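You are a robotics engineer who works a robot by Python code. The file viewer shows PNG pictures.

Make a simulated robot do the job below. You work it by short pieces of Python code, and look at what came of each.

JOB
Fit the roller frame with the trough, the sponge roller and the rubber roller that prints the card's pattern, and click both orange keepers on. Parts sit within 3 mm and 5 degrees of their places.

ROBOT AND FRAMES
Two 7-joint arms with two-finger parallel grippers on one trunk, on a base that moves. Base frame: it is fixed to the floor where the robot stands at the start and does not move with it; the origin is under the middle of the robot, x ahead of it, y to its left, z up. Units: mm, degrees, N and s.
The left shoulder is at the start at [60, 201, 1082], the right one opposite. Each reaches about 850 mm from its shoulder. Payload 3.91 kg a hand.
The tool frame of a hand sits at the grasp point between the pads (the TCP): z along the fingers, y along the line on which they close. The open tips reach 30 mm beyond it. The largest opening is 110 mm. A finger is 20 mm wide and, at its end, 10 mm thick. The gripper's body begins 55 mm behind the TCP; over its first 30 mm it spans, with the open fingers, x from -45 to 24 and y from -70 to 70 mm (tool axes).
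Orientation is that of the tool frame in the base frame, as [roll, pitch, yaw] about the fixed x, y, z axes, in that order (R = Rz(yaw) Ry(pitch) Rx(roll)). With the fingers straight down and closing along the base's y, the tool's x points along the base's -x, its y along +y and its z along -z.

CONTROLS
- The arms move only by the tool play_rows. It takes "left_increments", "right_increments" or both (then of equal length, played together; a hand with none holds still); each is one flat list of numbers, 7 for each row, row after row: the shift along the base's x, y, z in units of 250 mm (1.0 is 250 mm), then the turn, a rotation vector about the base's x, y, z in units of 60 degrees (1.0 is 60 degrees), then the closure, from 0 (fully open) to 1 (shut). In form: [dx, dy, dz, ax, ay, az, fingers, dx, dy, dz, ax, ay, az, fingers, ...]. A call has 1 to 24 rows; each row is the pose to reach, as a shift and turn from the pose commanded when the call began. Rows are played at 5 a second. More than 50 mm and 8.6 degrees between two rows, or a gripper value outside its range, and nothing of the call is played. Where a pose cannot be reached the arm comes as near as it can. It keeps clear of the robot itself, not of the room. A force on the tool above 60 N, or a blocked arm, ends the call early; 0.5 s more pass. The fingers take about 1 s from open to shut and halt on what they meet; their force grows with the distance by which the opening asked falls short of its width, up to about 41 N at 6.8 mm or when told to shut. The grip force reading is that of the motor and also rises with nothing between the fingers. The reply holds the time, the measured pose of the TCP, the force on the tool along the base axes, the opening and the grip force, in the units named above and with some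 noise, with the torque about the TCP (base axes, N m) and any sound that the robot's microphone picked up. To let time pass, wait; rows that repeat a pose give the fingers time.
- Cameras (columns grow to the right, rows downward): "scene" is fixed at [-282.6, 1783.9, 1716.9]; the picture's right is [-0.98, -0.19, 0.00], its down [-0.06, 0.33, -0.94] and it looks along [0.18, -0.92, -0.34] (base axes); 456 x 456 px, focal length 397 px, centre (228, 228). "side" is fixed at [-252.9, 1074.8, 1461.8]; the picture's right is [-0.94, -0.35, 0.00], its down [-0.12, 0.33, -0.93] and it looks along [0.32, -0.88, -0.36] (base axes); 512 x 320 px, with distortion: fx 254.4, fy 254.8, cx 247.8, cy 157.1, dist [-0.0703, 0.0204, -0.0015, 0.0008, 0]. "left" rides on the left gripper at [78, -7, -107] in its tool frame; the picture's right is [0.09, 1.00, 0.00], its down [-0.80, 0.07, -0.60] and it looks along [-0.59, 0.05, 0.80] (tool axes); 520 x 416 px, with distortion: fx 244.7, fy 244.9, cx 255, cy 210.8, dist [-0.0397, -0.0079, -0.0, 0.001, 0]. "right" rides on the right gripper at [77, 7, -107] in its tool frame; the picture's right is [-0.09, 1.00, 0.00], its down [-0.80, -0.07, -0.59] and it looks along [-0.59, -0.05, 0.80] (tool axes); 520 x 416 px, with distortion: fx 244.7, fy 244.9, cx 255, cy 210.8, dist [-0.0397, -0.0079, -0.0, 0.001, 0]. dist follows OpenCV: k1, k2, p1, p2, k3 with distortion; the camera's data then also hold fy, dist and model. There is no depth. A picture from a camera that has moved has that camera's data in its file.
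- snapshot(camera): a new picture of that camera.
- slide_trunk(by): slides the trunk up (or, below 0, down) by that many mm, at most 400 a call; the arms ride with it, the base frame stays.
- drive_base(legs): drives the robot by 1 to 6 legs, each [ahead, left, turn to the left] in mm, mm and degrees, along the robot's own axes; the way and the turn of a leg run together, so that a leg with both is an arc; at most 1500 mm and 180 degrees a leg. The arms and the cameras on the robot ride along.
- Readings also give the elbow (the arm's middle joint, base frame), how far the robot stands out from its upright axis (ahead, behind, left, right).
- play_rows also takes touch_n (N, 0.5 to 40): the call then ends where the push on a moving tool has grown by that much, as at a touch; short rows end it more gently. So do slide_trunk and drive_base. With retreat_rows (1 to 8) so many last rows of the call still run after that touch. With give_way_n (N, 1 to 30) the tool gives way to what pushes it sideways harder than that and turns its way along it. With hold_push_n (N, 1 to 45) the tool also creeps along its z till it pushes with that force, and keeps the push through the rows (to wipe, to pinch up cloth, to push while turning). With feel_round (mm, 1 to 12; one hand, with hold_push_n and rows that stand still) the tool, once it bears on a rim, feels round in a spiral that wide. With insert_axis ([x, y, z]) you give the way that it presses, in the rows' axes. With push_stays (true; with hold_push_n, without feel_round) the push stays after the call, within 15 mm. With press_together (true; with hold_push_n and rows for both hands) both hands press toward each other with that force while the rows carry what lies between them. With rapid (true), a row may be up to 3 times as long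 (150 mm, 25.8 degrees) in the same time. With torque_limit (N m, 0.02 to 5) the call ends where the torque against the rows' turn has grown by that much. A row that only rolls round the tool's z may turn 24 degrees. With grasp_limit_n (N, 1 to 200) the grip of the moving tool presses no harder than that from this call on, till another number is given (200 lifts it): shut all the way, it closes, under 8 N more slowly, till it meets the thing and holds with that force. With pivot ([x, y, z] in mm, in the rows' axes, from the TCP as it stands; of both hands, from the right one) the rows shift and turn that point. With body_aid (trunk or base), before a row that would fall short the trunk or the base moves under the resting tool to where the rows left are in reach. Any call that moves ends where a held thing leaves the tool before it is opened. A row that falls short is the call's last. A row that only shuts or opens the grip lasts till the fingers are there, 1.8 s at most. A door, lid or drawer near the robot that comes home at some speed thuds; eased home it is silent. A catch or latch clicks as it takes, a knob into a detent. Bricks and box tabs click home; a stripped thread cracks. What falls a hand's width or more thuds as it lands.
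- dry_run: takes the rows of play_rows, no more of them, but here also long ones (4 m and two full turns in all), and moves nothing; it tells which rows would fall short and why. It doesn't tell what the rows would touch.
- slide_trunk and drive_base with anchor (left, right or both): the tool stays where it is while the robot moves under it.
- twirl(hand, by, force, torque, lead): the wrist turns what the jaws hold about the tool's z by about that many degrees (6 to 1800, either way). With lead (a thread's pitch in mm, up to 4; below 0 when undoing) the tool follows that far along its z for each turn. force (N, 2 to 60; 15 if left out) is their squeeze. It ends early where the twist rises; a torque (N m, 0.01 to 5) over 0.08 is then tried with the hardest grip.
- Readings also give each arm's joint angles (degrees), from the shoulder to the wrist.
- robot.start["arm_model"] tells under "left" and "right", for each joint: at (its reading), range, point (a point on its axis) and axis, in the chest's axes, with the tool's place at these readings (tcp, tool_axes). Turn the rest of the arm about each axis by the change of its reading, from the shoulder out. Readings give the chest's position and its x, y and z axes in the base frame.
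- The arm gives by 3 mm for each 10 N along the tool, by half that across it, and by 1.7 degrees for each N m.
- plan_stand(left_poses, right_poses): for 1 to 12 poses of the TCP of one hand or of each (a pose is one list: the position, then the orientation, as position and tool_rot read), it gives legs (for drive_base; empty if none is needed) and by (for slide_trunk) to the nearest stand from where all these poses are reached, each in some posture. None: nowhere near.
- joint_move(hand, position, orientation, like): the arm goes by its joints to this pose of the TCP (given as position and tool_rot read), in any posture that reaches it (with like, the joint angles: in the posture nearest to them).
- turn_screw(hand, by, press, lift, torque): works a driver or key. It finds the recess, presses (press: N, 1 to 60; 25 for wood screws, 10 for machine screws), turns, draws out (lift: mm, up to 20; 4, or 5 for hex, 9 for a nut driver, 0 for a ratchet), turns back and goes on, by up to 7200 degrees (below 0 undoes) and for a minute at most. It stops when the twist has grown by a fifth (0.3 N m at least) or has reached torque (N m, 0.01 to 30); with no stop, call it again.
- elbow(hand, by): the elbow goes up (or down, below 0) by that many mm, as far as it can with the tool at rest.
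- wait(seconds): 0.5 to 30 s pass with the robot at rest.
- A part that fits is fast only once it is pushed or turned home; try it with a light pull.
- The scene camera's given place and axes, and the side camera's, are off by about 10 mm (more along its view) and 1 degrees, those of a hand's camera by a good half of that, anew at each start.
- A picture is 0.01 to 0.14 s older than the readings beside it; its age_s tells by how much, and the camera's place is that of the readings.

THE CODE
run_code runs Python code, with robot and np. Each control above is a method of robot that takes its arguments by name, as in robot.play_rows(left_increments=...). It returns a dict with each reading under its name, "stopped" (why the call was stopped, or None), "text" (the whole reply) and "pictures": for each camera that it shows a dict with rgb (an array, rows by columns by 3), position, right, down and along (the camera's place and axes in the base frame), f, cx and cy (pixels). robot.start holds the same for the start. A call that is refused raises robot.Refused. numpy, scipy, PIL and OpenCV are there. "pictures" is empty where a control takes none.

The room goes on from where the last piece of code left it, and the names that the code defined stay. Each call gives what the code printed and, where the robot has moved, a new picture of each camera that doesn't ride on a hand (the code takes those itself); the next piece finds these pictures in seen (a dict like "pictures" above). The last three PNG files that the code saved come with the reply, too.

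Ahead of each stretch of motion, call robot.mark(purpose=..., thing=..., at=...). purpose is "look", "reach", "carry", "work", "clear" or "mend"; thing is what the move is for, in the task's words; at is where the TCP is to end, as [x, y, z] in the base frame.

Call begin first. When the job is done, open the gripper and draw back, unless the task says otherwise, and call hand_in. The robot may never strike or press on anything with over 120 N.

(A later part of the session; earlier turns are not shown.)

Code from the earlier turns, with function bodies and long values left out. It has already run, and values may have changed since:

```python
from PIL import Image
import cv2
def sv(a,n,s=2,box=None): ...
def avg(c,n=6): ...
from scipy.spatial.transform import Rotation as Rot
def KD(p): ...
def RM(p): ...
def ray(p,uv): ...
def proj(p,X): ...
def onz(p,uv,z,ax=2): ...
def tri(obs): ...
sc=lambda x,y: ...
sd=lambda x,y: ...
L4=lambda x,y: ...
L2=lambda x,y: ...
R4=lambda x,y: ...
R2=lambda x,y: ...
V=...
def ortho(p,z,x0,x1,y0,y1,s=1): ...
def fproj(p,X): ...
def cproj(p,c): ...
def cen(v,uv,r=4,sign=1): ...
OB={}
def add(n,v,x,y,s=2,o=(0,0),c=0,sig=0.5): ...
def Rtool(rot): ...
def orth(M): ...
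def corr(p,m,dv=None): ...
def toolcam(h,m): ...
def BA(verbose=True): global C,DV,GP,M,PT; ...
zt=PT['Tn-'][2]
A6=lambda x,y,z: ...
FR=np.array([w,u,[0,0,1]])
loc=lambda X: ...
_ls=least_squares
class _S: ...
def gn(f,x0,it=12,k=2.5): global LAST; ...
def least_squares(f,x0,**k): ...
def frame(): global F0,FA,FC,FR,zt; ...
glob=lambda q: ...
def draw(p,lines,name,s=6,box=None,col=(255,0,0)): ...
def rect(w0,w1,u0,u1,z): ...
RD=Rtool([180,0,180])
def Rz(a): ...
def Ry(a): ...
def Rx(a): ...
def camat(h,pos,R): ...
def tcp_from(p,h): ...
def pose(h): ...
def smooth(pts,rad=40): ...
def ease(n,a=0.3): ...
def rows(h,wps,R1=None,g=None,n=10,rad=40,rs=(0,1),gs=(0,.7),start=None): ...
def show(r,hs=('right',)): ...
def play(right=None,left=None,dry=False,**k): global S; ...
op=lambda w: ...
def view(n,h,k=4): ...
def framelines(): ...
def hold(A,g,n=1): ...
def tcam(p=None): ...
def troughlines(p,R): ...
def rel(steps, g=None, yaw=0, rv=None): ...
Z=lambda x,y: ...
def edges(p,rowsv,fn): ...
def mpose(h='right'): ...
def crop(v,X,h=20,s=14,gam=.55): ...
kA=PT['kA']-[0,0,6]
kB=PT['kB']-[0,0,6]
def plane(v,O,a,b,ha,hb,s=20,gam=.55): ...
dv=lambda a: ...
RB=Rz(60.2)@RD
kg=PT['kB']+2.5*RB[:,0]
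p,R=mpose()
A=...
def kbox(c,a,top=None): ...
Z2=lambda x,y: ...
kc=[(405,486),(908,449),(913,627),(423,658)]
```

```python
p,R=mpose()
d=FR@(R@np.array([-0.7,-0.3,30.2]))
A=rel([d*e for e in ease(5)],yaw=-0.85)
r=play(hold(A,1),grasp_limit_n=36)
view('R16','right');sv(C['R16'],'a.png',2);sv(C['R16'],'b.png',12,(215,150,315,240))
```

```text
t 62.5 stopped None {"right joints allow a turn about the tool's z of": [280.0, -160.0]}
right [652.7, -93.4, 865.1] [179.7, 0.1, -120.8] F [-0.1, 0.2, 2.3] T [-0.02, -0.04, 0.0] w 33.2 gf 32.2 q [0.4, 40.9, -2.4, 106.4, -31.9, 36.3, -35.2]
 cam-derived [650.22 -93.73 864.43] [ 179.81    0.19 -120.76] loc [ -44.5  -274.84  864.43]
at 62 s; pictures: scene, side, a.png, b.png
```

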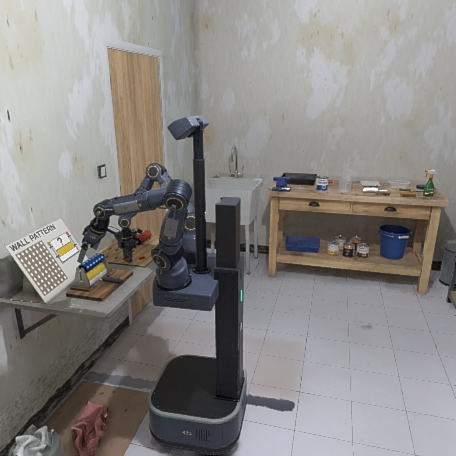

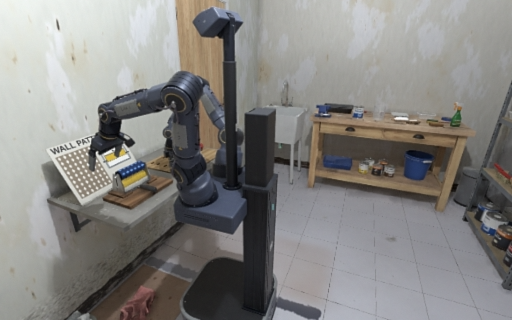

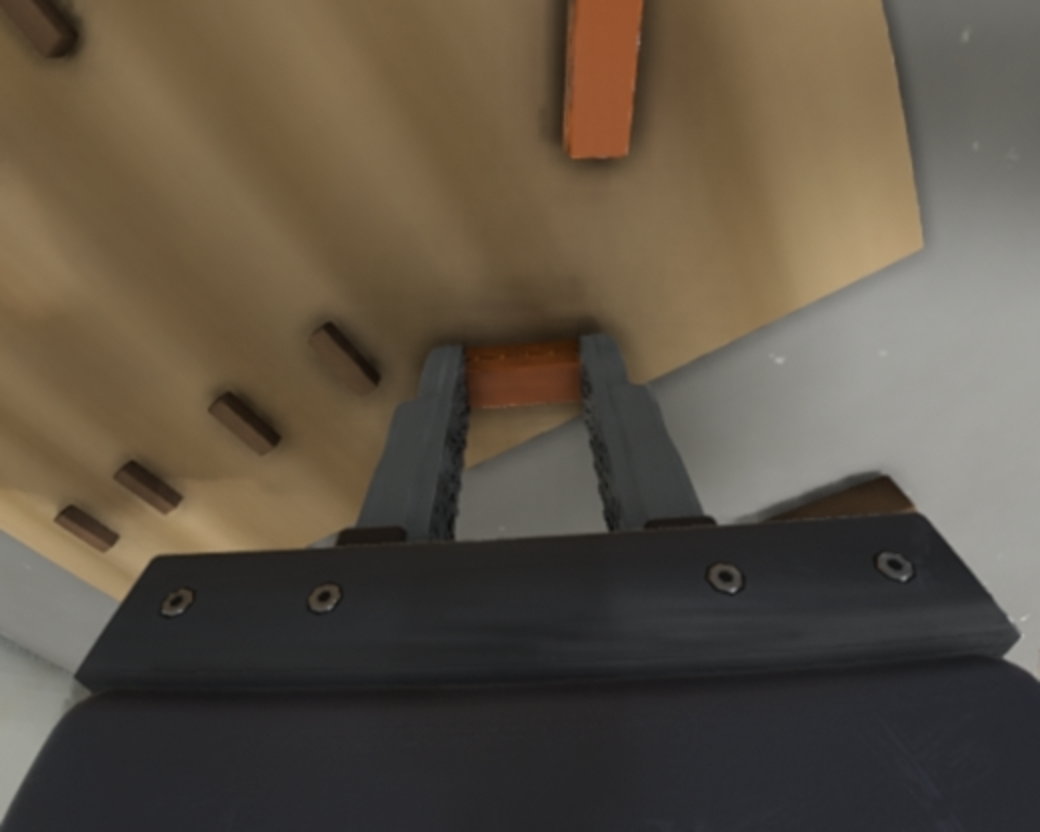

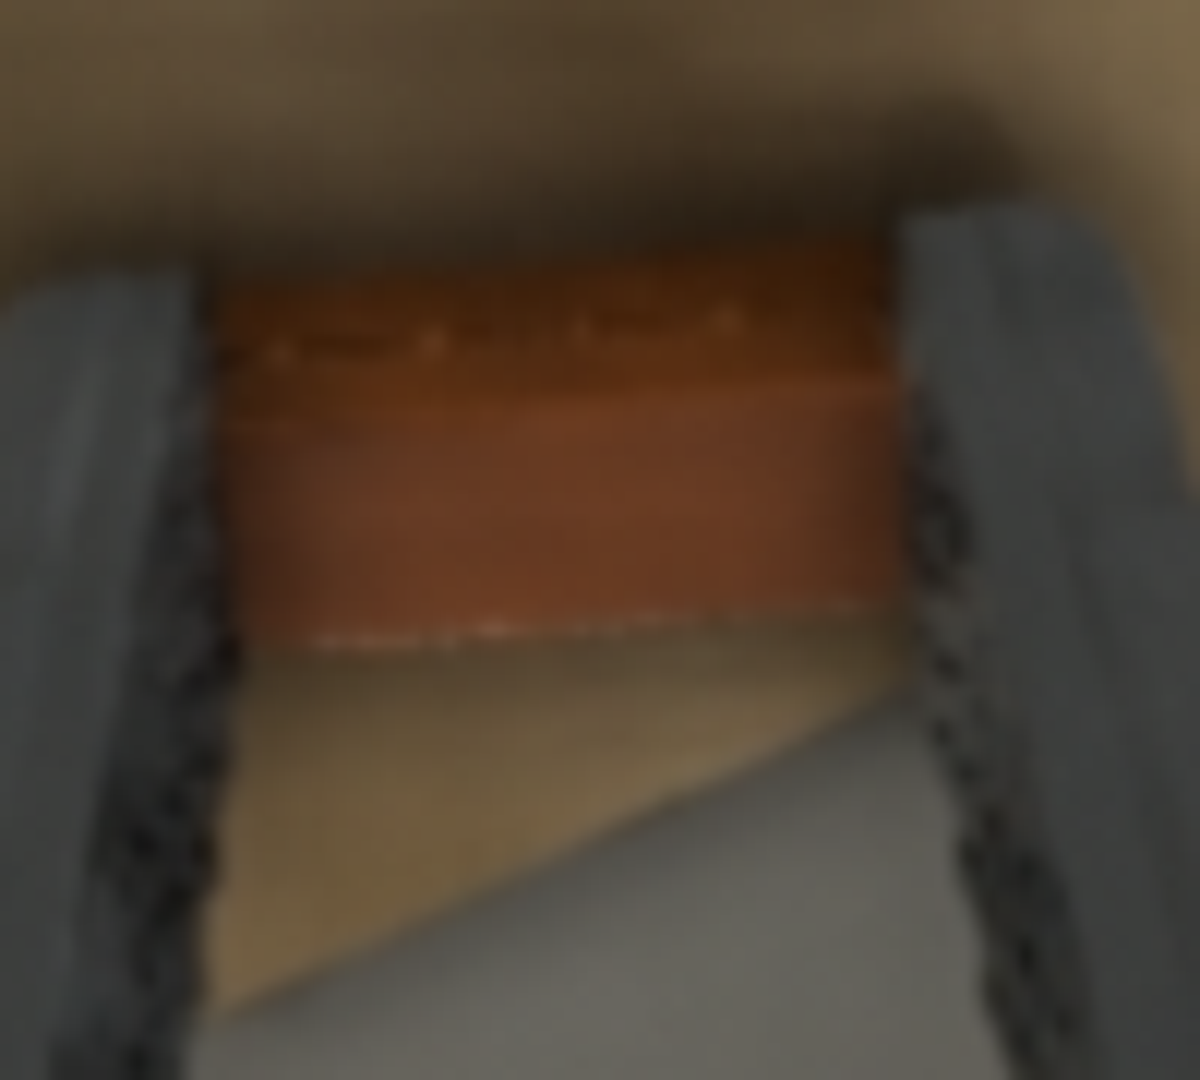

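```python
Z3=lambda x,y:(215+x/12,150+y/12)
for q,z in [((225,424),24),((895,380),24),((250,655),24),((900,608),24),((230,292),38),((870,235),38),((430,342),31)]:print(q,onz(tcam(),Z3(*q),z))
t=glob([-0.7,-89.4,1004]);p,R=mpose()
robot.mark(purpose="carry",thing="first orange keeper",at=glob([-0.7,-89.4,984]).tolist())
A=rows('right',[[p[0],p[1],940],[t[0]-20,t[1]-75,1022],[t[0],t[1],1022],t],Rz(90-3.95)@RD,None,n=13,rad=50,start=(p,R),rs=(.1,.9))
r=play(A)
view('R17','right');view('L17','left')
draw(C['R17'],framelines()[1:],'a.png',2);sv(C['R17'],'b.png',12,(215,130,315,220));sv(C['L17'],'c.png',10,(0,80,120,190))
```

```text
(225, 424) [  4.14 -16.11  24.  ]
(895, 380) [ 3.65 16.33 24.  ]
(250, 655) [ -9.51 -16.81  24.  ]
(900, 608) [-9.58 16.42 24.  ]
(230, 292) [  4.04 -16.96  38.  ]
(870, 235) [ 4.3  16.54 38.  ]
(430, 342) [ 3.92 -6.26 31.  ]
right max step 32.4 mm 3.7 deg
t 66.1 stopped None {"right joints allow a turn about the tool's z of": [270.0, -140.0]}
right [704.9, 88.3, 1003.3] [-179.9, -0.4, -94.2] F [-0.3, -1.3, -0.2] T [0.03, 0.01, 0.03] w 33.2 gf 32.7 q [-17.7, 44.5, 11.2, 81.8, -28.5, 66.6, -45.3]
 cam-derived [ 705.15   86.57 1002.41] [179.96  -0.28 -94.21] loc [  -2.02  -91.2  1002.41]
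at 66 s; pictures: scene, side, a.png, b.png, c.png
```

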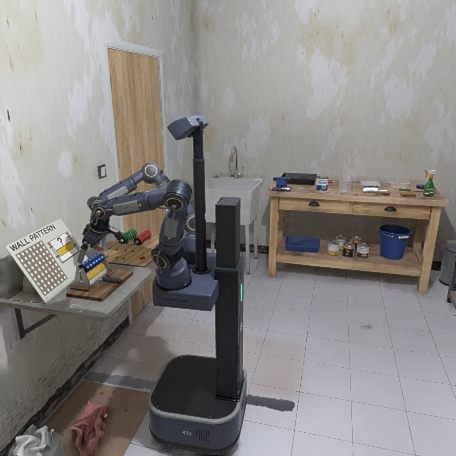

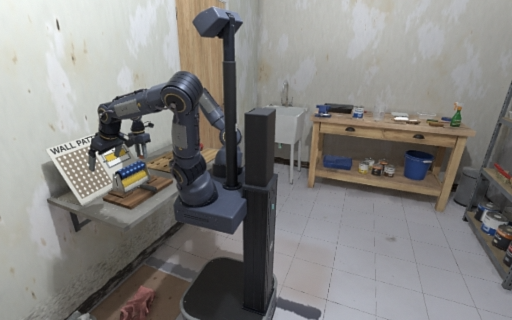

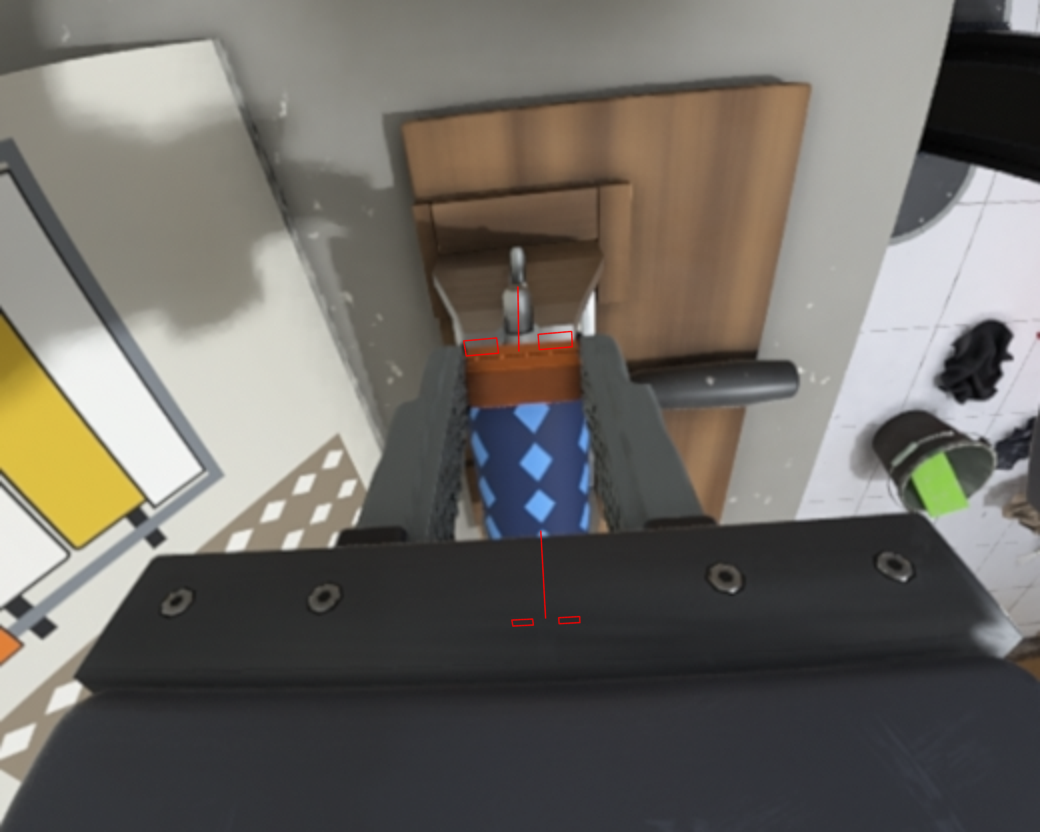

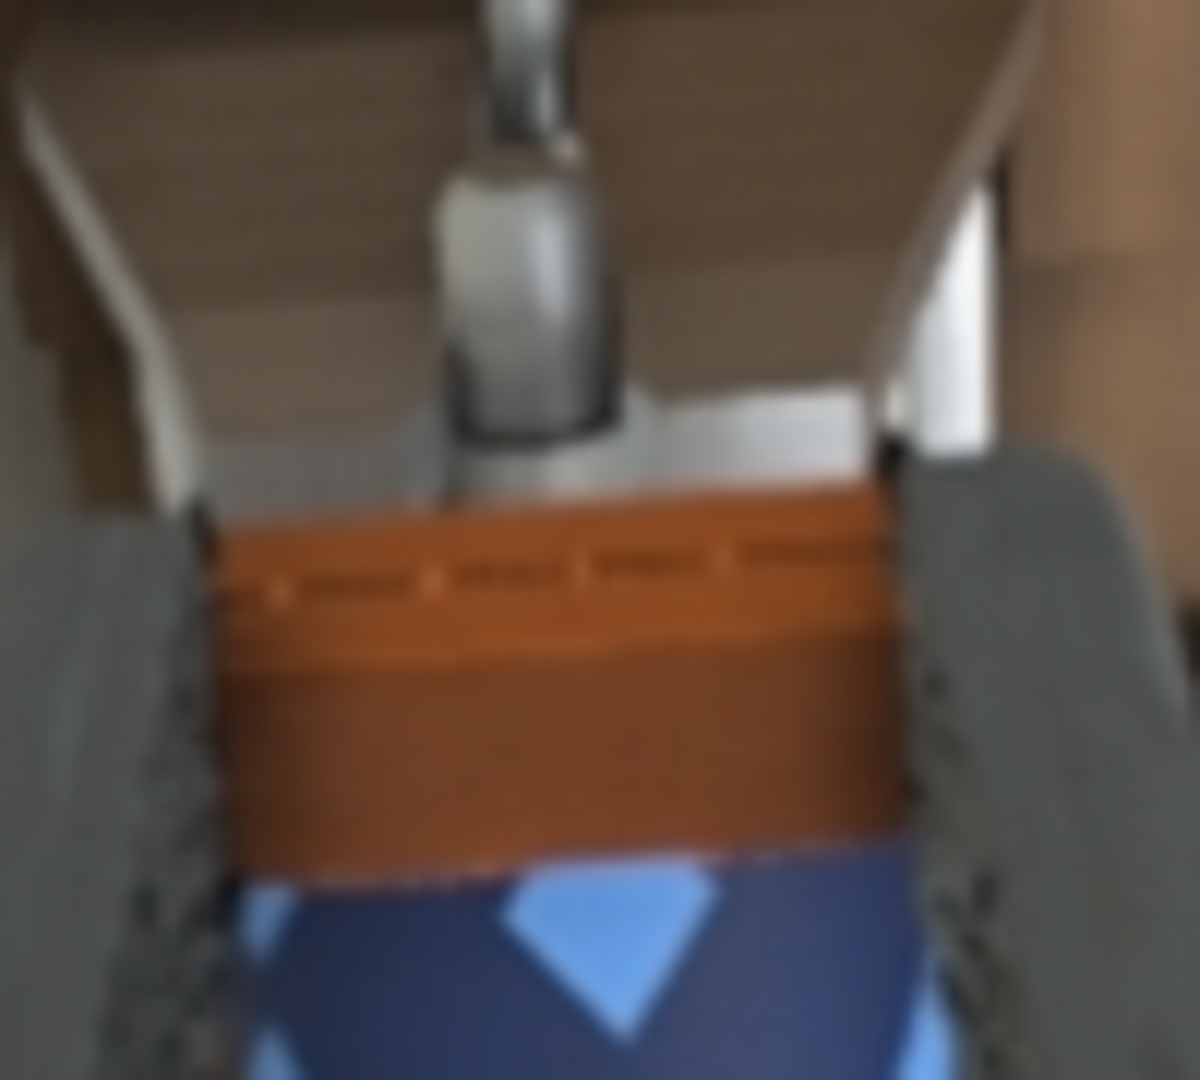

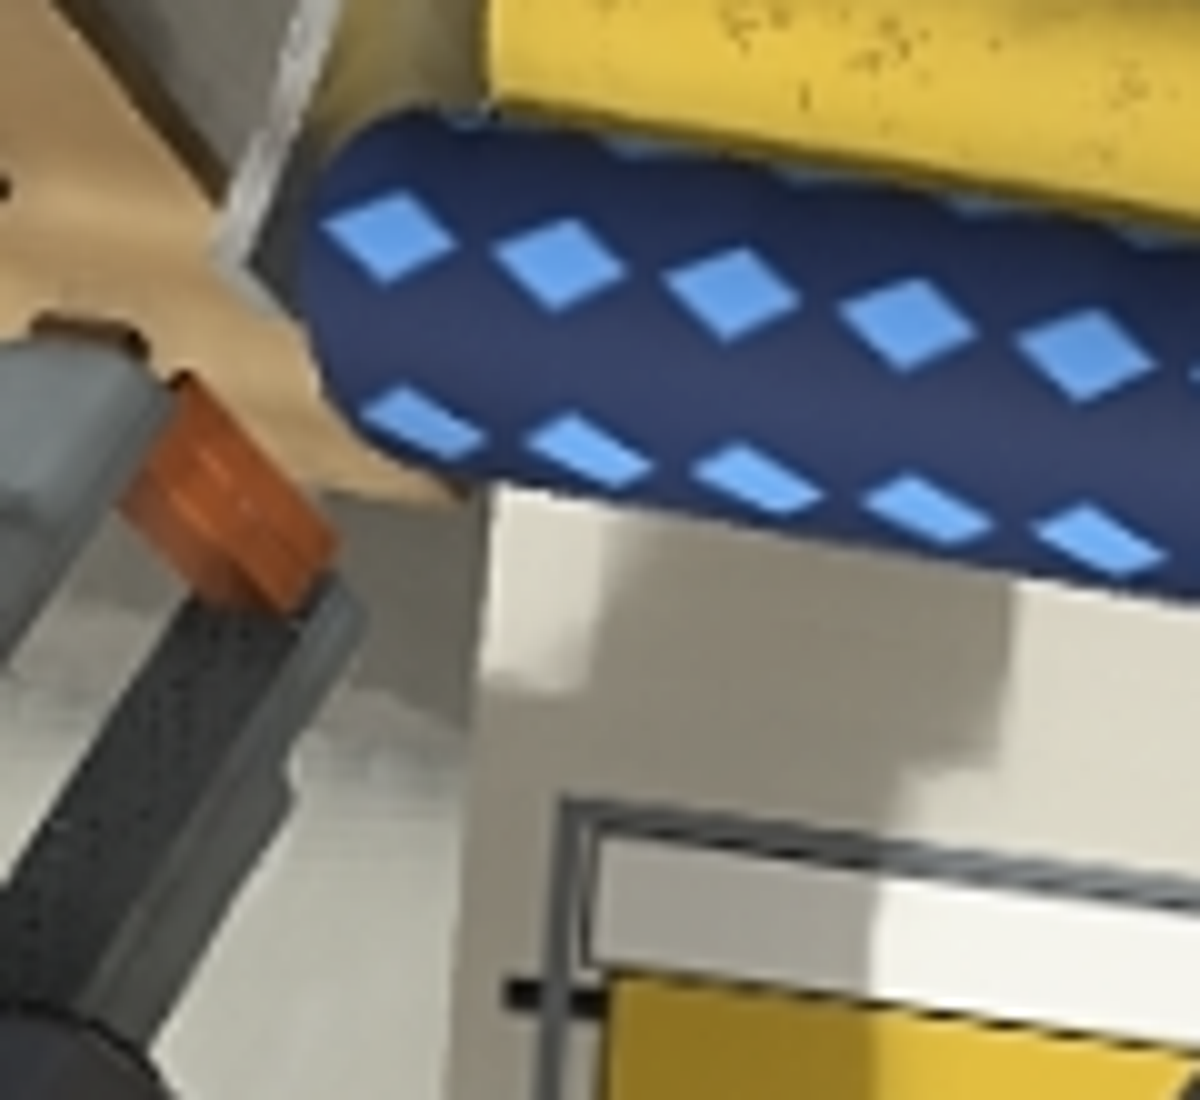

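```python
Z4=lambda x,y:(215+x/12,130+y/12)
for z in(56.6,57.6):print([onz(tcam(),Z4(*q),z) for q in [(200,445),(410,428),(650,405),(862,386)]])
for q,z in [((230,668),24),((890,625),24),((250,890),24),((900,843),24),((230,535),38),((870,478),38)]:print(q,onz(tcam(),Z4(*q),z))
def pnp(obs,p0,R0,h='right'):
    def f(x):
        q=camat(h,p0+x[:3],Rot.from_rotvec(x[3:],degrees=True).as_matrix()@R0)
        return np.r_[np.concatenate([(fproj(q,X)[0]-uv)/s for X,uv,s in obs]),x[:3]/.8,x[3:]/.1]
    s=_ls(f,np.zeros(6));print('res',s.fun.round(1));return p0+s.x[:3],Rot.from_rotvec(s.x[3:],degrees=True).as_matrix()@R0
obs=[(glob([19.4,-89.8,zt]),Z4(200,445),.5),(glob([-19.4,-89.8,zt]),Z4(862,386),.3),(glob([-7.4,-89.8,zt]),Z4(650,405),.5),(PT['c1'],(810/2,85/2),.8),(PT['j1'],(632/2,184/2),.8)]
for n,rr in [('hs',3),('S3',5)]:obs.append((PT[n],cen('R17',fproj(C['R17'],PT[n])[0],rr),.5))
p,R=pnp(obs,*mpose());print(loc(p),Rot.from_matrix(R).as_euler('xyz',degrees=True),'keeper bottom',loc(p+R@[-2.8,0,38]))
print([ (R.T@(glob([0,-86.7,zt])-p))])
kl=lambda p,R,x0,z0:[p+np.array(rect(x0-6.5,x0+6.5,-17,17,z))@R.T for z in(z0,z0+14)]
def leftfix(v):
    obs=[(PT[n],cen(v,OB[n]['L2'][0],rr),.3) for n,rr in [('hs',2),('cd3',6),('cd4',6),('cd5',6),('cd6',6),('Sx0',3.5),('Sx1',3.5),('Sx2',3.5),('S4',4.5)]]
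    pl,Rl=pnp(obs,*tcp_from(V[v][0],'left'),'left');q=camat('left',pl,Rl);q['rgb']=V[v][0]['rgb'];C[v]=q
leftfix('L17');draw(C['L17'],kl(p,R,-2.8,24)+framelines()[1:],'a.png',16,(0,95,60,155),(0,255,0))
```

```text
[array([  0.29, -20.72,  56.6 ]), array([ 0.24, -8.36, 56.6 ]), array([ 0.42,  5.64, 56.6 ]), array([ 0.51, 17.88, 56.6 ])]
[array([ -0.19, -20.88,  57.6 ]), array([-0.24, -8.44, 57.6 ]), array([-0.06,  5.65, 57.6 ]), array([ 0.04, 17.97, 57.6 ])]
(230, 668) [  3.9 -15.9  24. ]
(890, 625) [ 3.39 16.09 24.  ]
(250, 890) [ -9.2  -16.77  24.  ]
(900, 843) [-9.28 16.42 24.  ]
(230, 535) [  3.87 -16.99  38.  ]
(870, 478) [ 4.13 16.54 38.  ]
res [-0.3  0.1 -0.2  0.2  0.7 -0.   0.9 -0.7 -0.9  0.1  0.6 -0.  -1.5  1.1  0.9  1.2  0.7  0.3 -0.4 -0.7]
[  -1.57  -89.38 1003.43] [-179.93   -0.31  -94.27] keeper bottom [ -1.51 -86.79 965.42]
[array([-3.  , -1.49, 57.15])]
res [-0.2 -0.7  0.4  0.   0.3  0.4  0.1  0.1  0.1 -0.3 -0.1  0.3  0.4  0.2 -0.4  0.1 -0.6  0.3  0.5 -0.2  0.4  0.  -0.5 -0.1]
at 66 s; pictures: a.png
```

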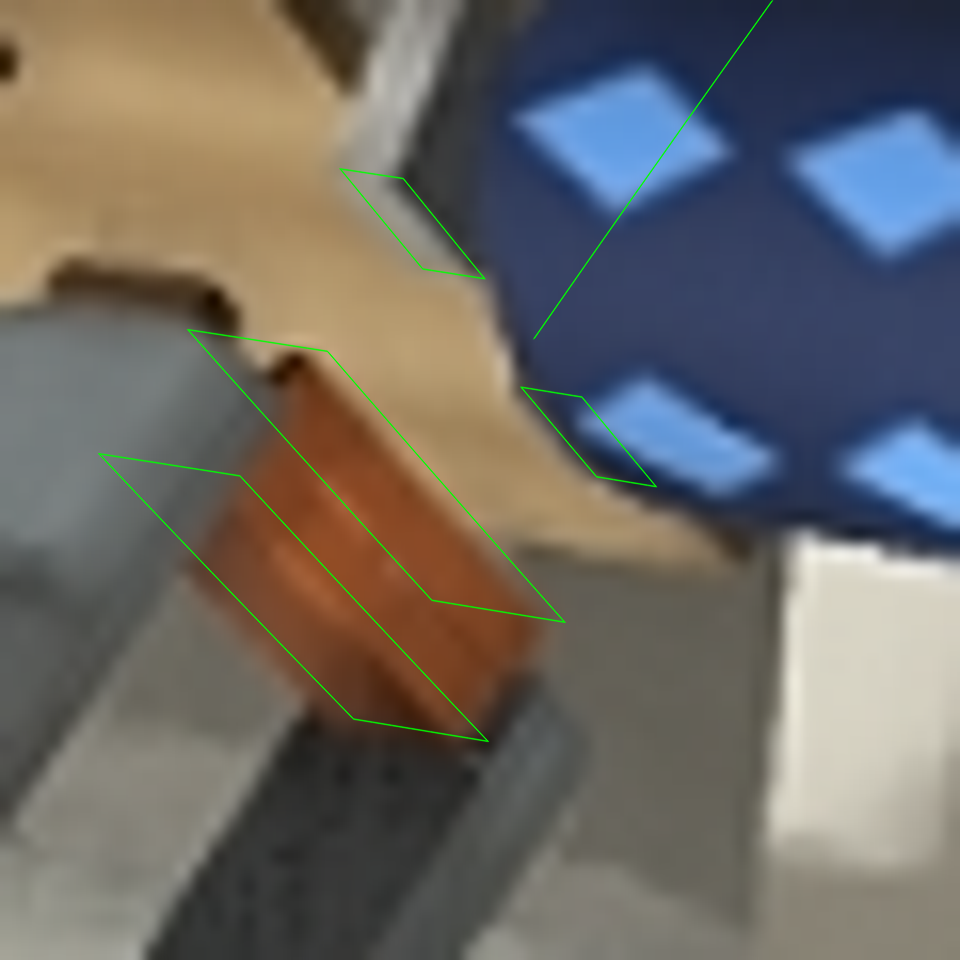

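```python
A=rel([[1.4,0.2,-z] for z in [4,8.5,13,16.5,19,21,23,25,26.5,28]],rv=[0.3,0,0.3])
r=play(A,touch_n=5);print(r['text'][:300])
view('R18','right');view('L18','left')
sv(C['R18'],'b.png',12,(215,130,315,220));sv(C['L18'],'c.png',16,(0,85,60,145))
```

```text
t 68.9 stopped stopped in row 10 (right hand): the force on the tool changed by as much as was asked; the commanded pose now lies on the row's line, as far along as the tool got {"right joints allow a turn about the tool's z of": [270.0, -140.0], 'stopped in row 10 (right hand)': "the force on the tool changed by as much as was asked; the commanded pose now lies on the row's line, as far along as the tool got"}
right [707.0, 88.7, 977.9] [-179.7, 0.5, -93.7] F [-0.1, 1.4, 0.3] T [0.04, 0.02, 0.0] w 33.2 gf 32.2 q [-16.8, 46.3, 10.8, 83.4, -29.3, 62.5, -45.3]
 cam-derived [706.79  87.88 979.6 ] [-179.76    0.42  -93.64] loc [ -0.47 -89.79 979.6 ]
t: 68.9
left_position: [560.3, 426.3, 1114.3]
left_tool_rot: [-174.2, 28.2, -177.1]
left_contact_force: [-0.8, 0.5, -0.1]
left_torque: [0.0, 0.01, 0.01]
left_gripper_width: 110.1
left_gripper_force: 0.0
left_joint angles: [-19.5, -18.8, -23.1, 122.1, -25.1, 47.5, 4.6]
left_elbow: [159.3, 465.9, 1369
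at 69 s; pictures: scene, side, b.png, c.png
```

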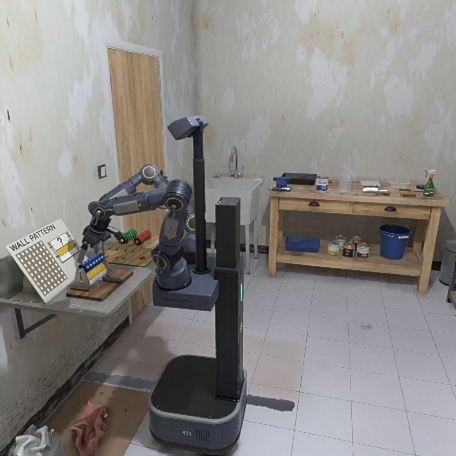

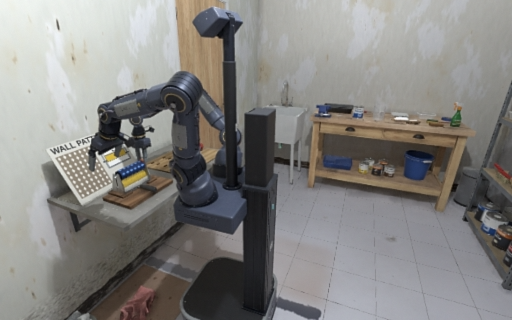

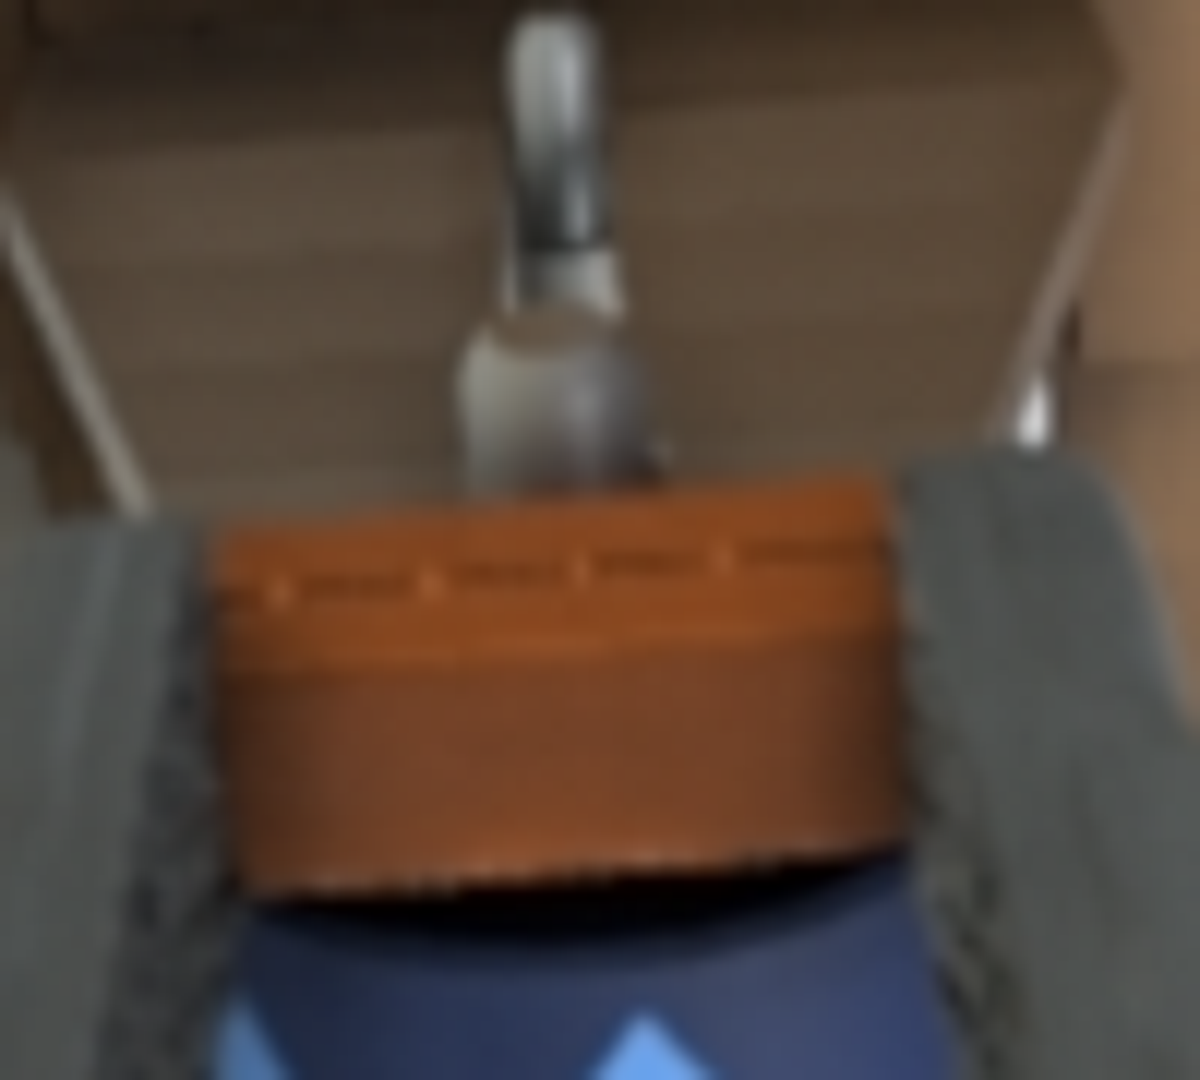

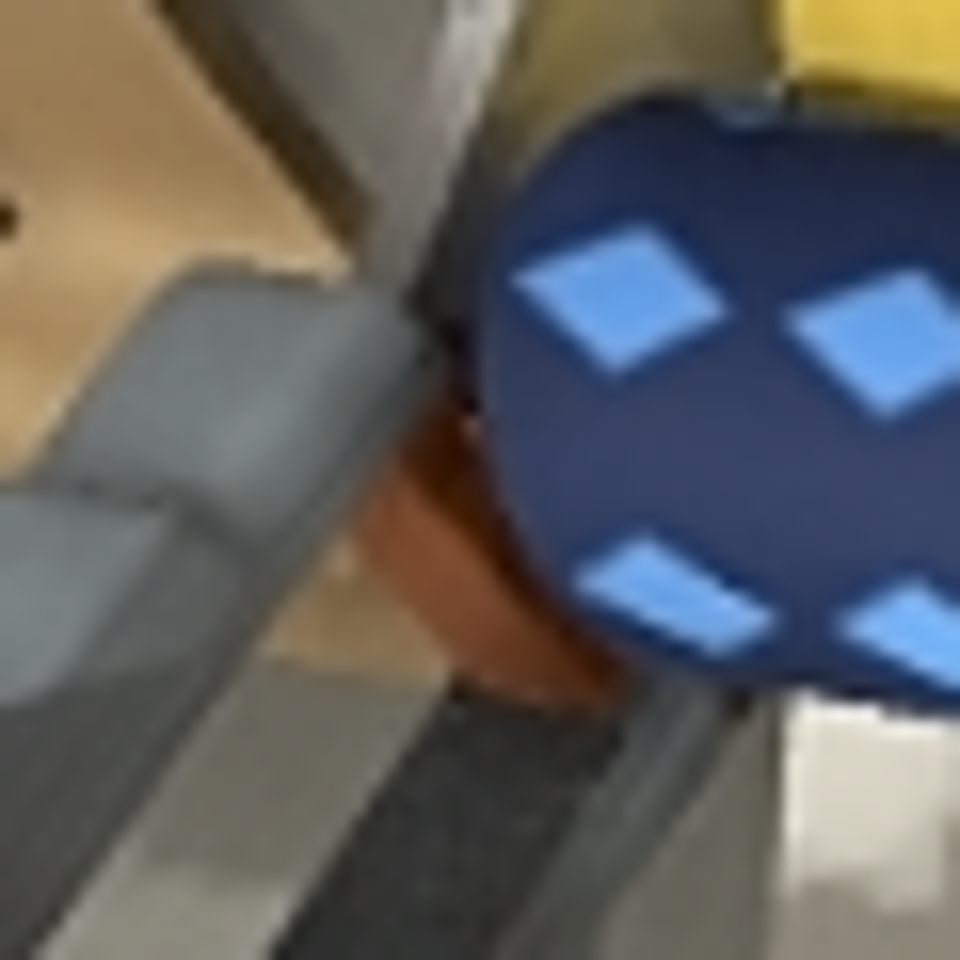

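```python
robot.mark(purpose="work",thing="first orange keeper",at=glob([-0.5,-89.4,977]).tolist())
r=play(rel([[0,0,-z] for z in [1.5,3,4.5,6,7.5]]),touch_n=25);print(r['text'][-500:])
view('R19','right');view('L19','left')
sv(C['R19'],'b.png',12,(215,130,315,220));sv(C['L19'],'c.png',16,(0,85,60,145))
```

```text
t 70.1 stopped None {"right joints allow a turn about the tool's z of": [280.0, -140.0]}
right [707.1, 88.7, 977.7] [-180.0, 0.5, -93.7] F [-1.2, -0.5, 17.9] T [0.0, 0.26, 0.0] w 33.2 gf 31.6 q [-16.6, 46.7, 10.8, 83.0, -29.2, 62.7, -45.6]
 cam-derived [707.31  88.24 977.12] [-180.      0.39  -93.61] loc [  0.02 -89.39 977.12]
ight_torque: [0.0, 0.26, 0.0]
right_gripper_width: 33.2
right_gripper_force: 31.6
right_joint angles: [-16.6, 46.7, 10.8, 83.0, -29.2, 62.7, -45.6]
right_elbow: [496.2, -96.6, 1324.7]
right joints allow a turn about the tool's z of: [280.0, -140.0]
trunk travel left (down, up): [-526.0, 64.0]
robot x, y, heading: [201.2, 122.3, -0.0]
stands out: [564.0, 287.0, 414.0, 289.0]
chest position: [201.8, 120.6, 1082.7]
chest axes: [[1.0, -0.0035, -0.0004], [0.0035, 1.0, -0.0007], [0.0004, 0.0007, 1.0]]
at 70 s; pictures: scene, side, b.png, c.png
```

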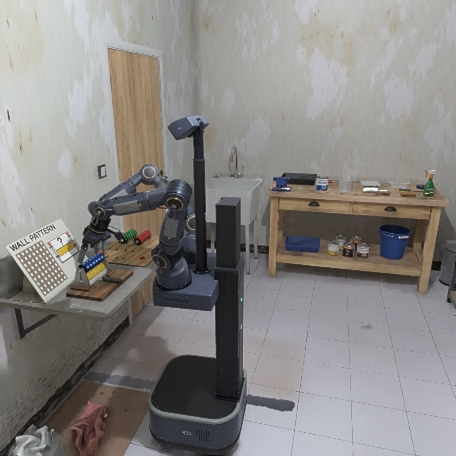

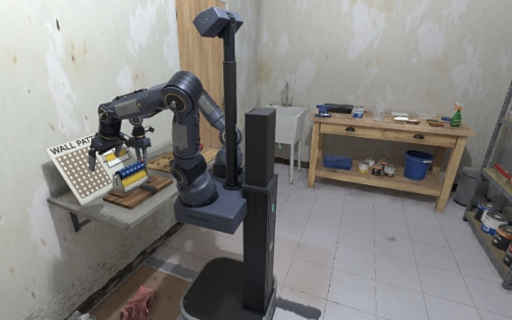

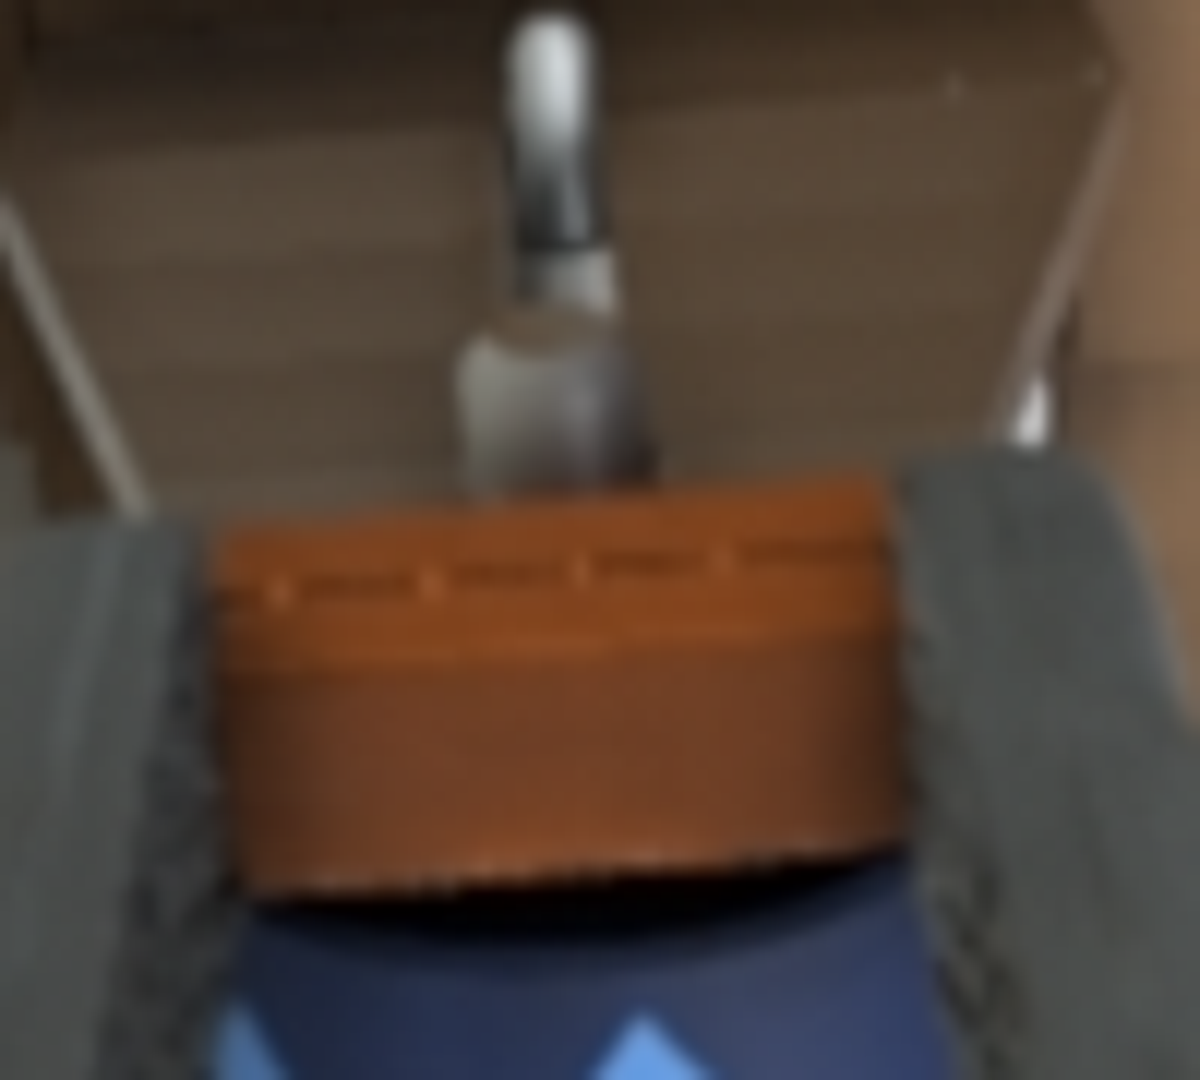

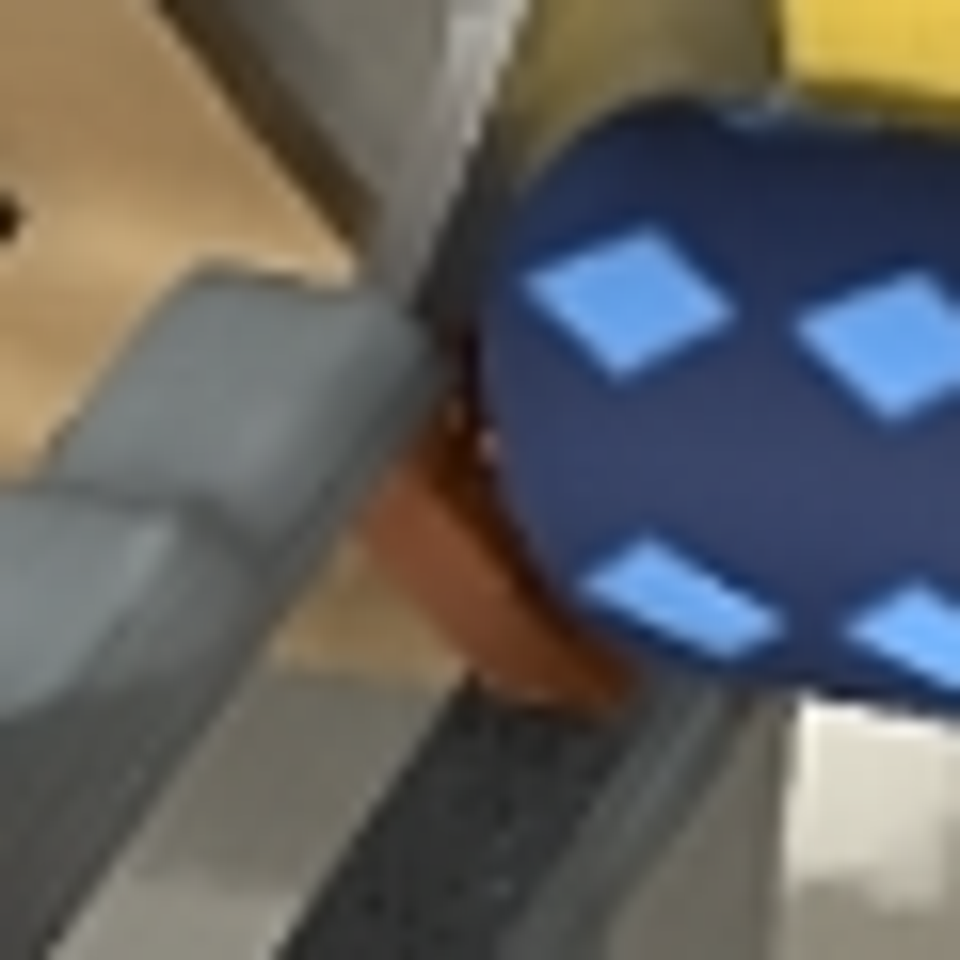

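```python
print(r['text'])
p17,R17=p,R
def fing(p,R,w,zt_=30):
    L=[]
    for s in(-1,1):
        L.append([[10,s*w/2,0],[10,s*w/2,zt_],[-10,s*w/2,zt_],[-10,s*w/2,0]])
        L.append([[10,s*w/2,zt_],[10,s*(w/2+7),zt_],[-10,s*(w/2+7),zt_],[-10,s*w/2,zt_]])
    return [p+np.array(l)@R.T for l in L]
q=dict(C['L17']);q['rgb']=(255*(q['rgb']/255)**.6).astype(np.uint8)
a=draw(q,fing(p17,R17,33.2),None,22,(0,105,45,150),(0,255,0))
sv(a,'a.png',1)
im=plane('L17',p17+R17@[-9.5,0,31],R17[:,1]*-1,-R17[:,2],30,15,20,.6)
for z in(24,30,38):cv2.line(im,(0,int((z-16)*20)),(1200,int((z-16)*20)),(0,255,0),1)
sv(im,'b.png',1)
sv(C['R19'],'c.png',2.5)
```

```text
t: 70.1
left_position: [559.6, 424.2, 1114.7]
left_tool_rot: [-174.2, 28.2, -177.1]
left_contact_force: [-0.5, 1.0, -0.7]
left_torque: [-0.01, -0.02, 0.0]
left_gripper_width: 110.1
left_gripper_force: 0.0
left_joint angles: [-19.5, -18.7, -23.2, 122.1, -25.1, 47.4, 4.6]
left_elbow: [161.3, 464.6, 1368.0]
right_position: [707.1, 88.7, 977.7]
right_tool_rot: [-180.0, 0.5, -93.7]
right_contact_force: [-1.2, -0.5, 17.9]
right_torque: [0.0, 0.26, 0.0]
right_gripper_width: 33.2
right_gripper_force: 31.6
right_joint angles: [-16.6, 46.7, 10.8, 83.0, -29.2, 62.7, -45.6]
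right_elbow: [496.2, -96.6, 1324.7]
right joints allow a turn about the tool's z of: [280.0, -140.0]
trunk travel left (down, up): [-526.0, 64.0]
robot x, y, heading: [201.2, 122.3, -0.0]
stands out: [564.0, 287.0, 414.0, 289.0]
chest position: [201.8, 120.6, 1082.7]
chest axes: [[1.0, -0.0035, -0.0004], [0.0035, 1.0, -0.0007], [0.0004, 0.0007, 1.0]]
at 70 s; pictures: a.png, b.png, c.png
```

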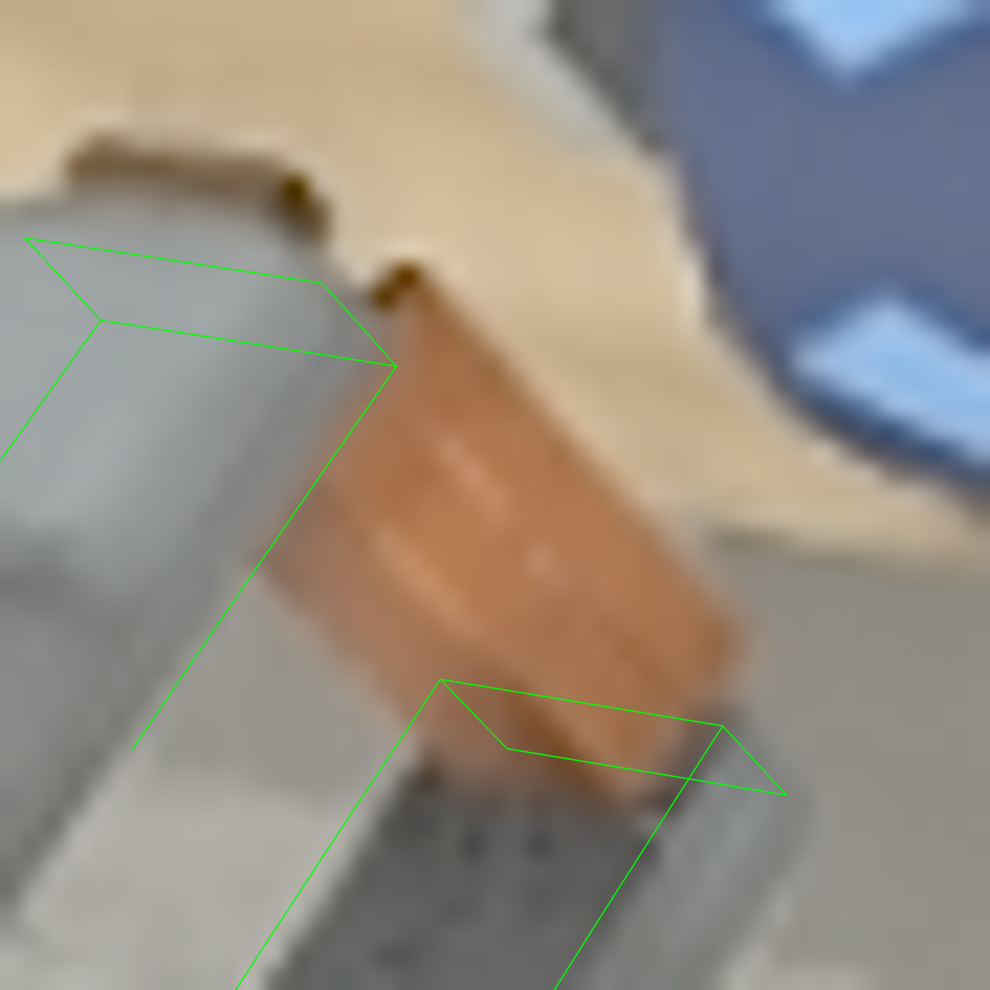

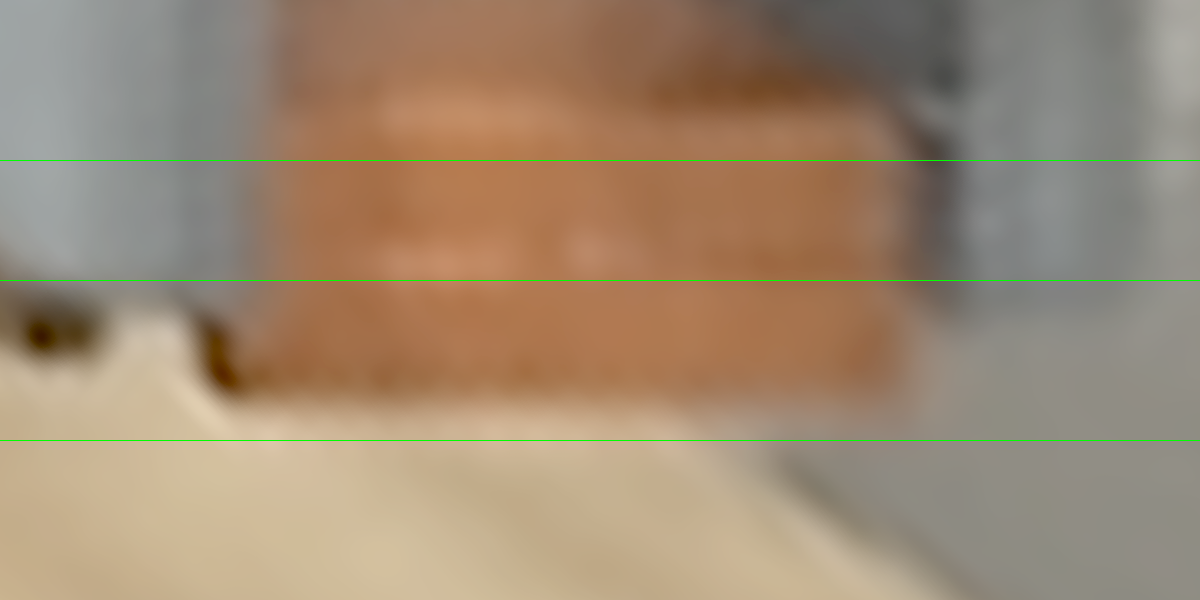

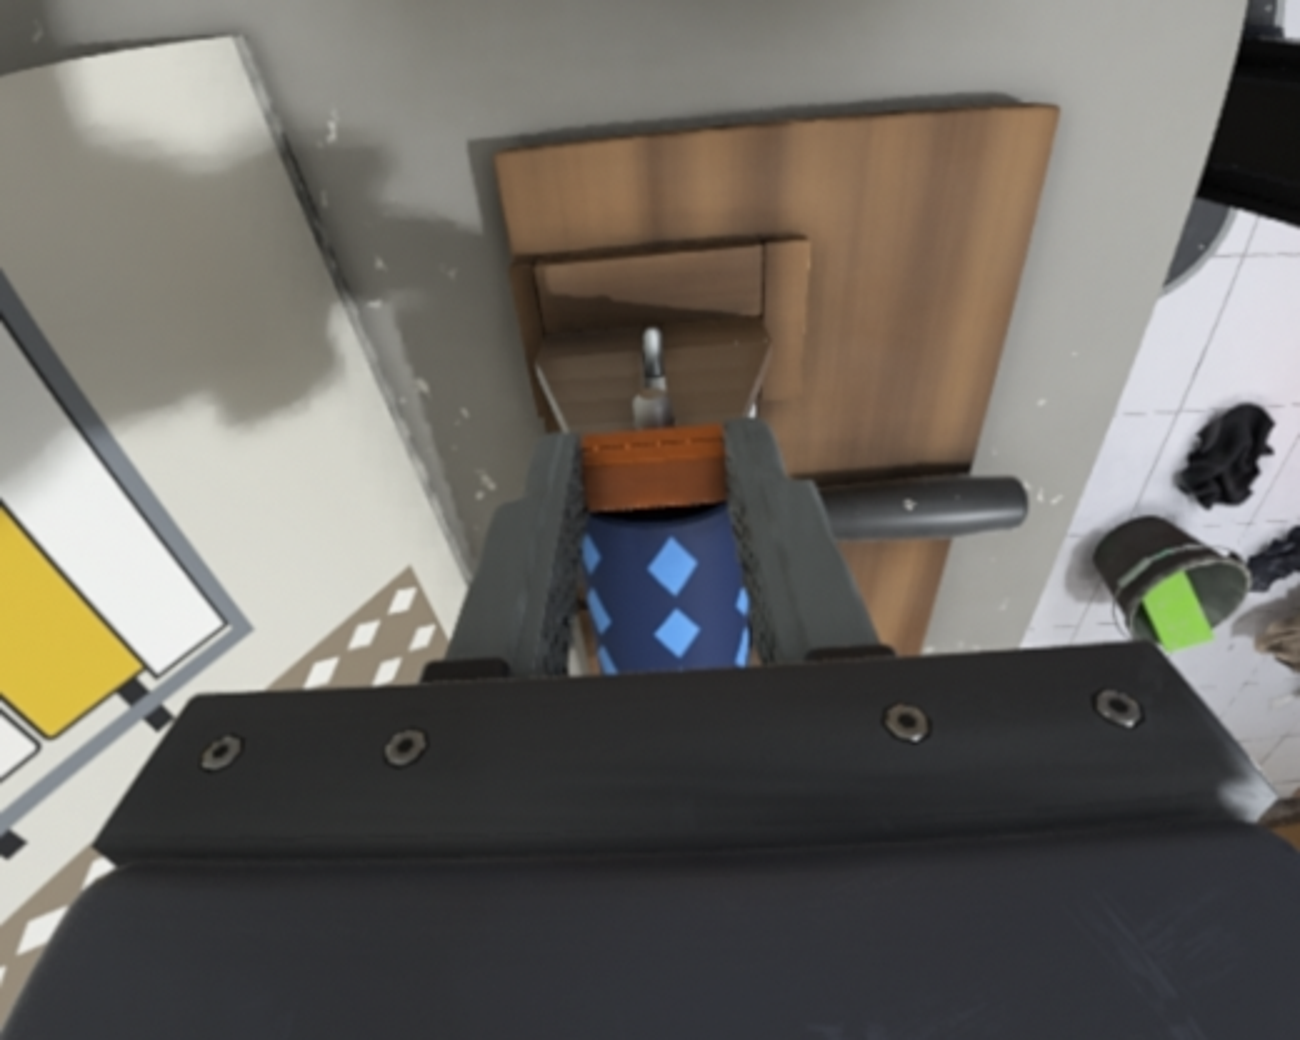

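```python
robot.mark(purpose="mend",thing="first orange keeper",at=glob([-0.5,-89.4,981]).tolist())
A=rel([[0,0,4],[0,0,7.3],[0,0,7.3],[0,0,10.5]]);A[2:,6]=op(41)
r=play(A)
view('R20','right');view('L20','left')
sv(C['R20'],'b.png',12,(215,130,315,220));sv(C['L20'],'c.png',16,(0,85,60,145))
```

```text
t 71.7 stopped None {"right joints allow a turn about the tool's z of": [270.0, -140.0]}
right [707.6, 87.2, 983.0] [180.0, 0.3, -93.7] F [-0.1, 0.1, 0.2] T [-0.03, 0.01, -0.04] w 41.2 gf 0.1 q [-16.8, 46.2, 10.9, 82.9, -29.0, 63.3, -45.6]
 cam-derived [707.57  88.   982.92] [179.99   0.31 -93.68] loc [  0.29 -89.62 982.92]
at 72 s; pictures: scene, side, b.png, c.png
```

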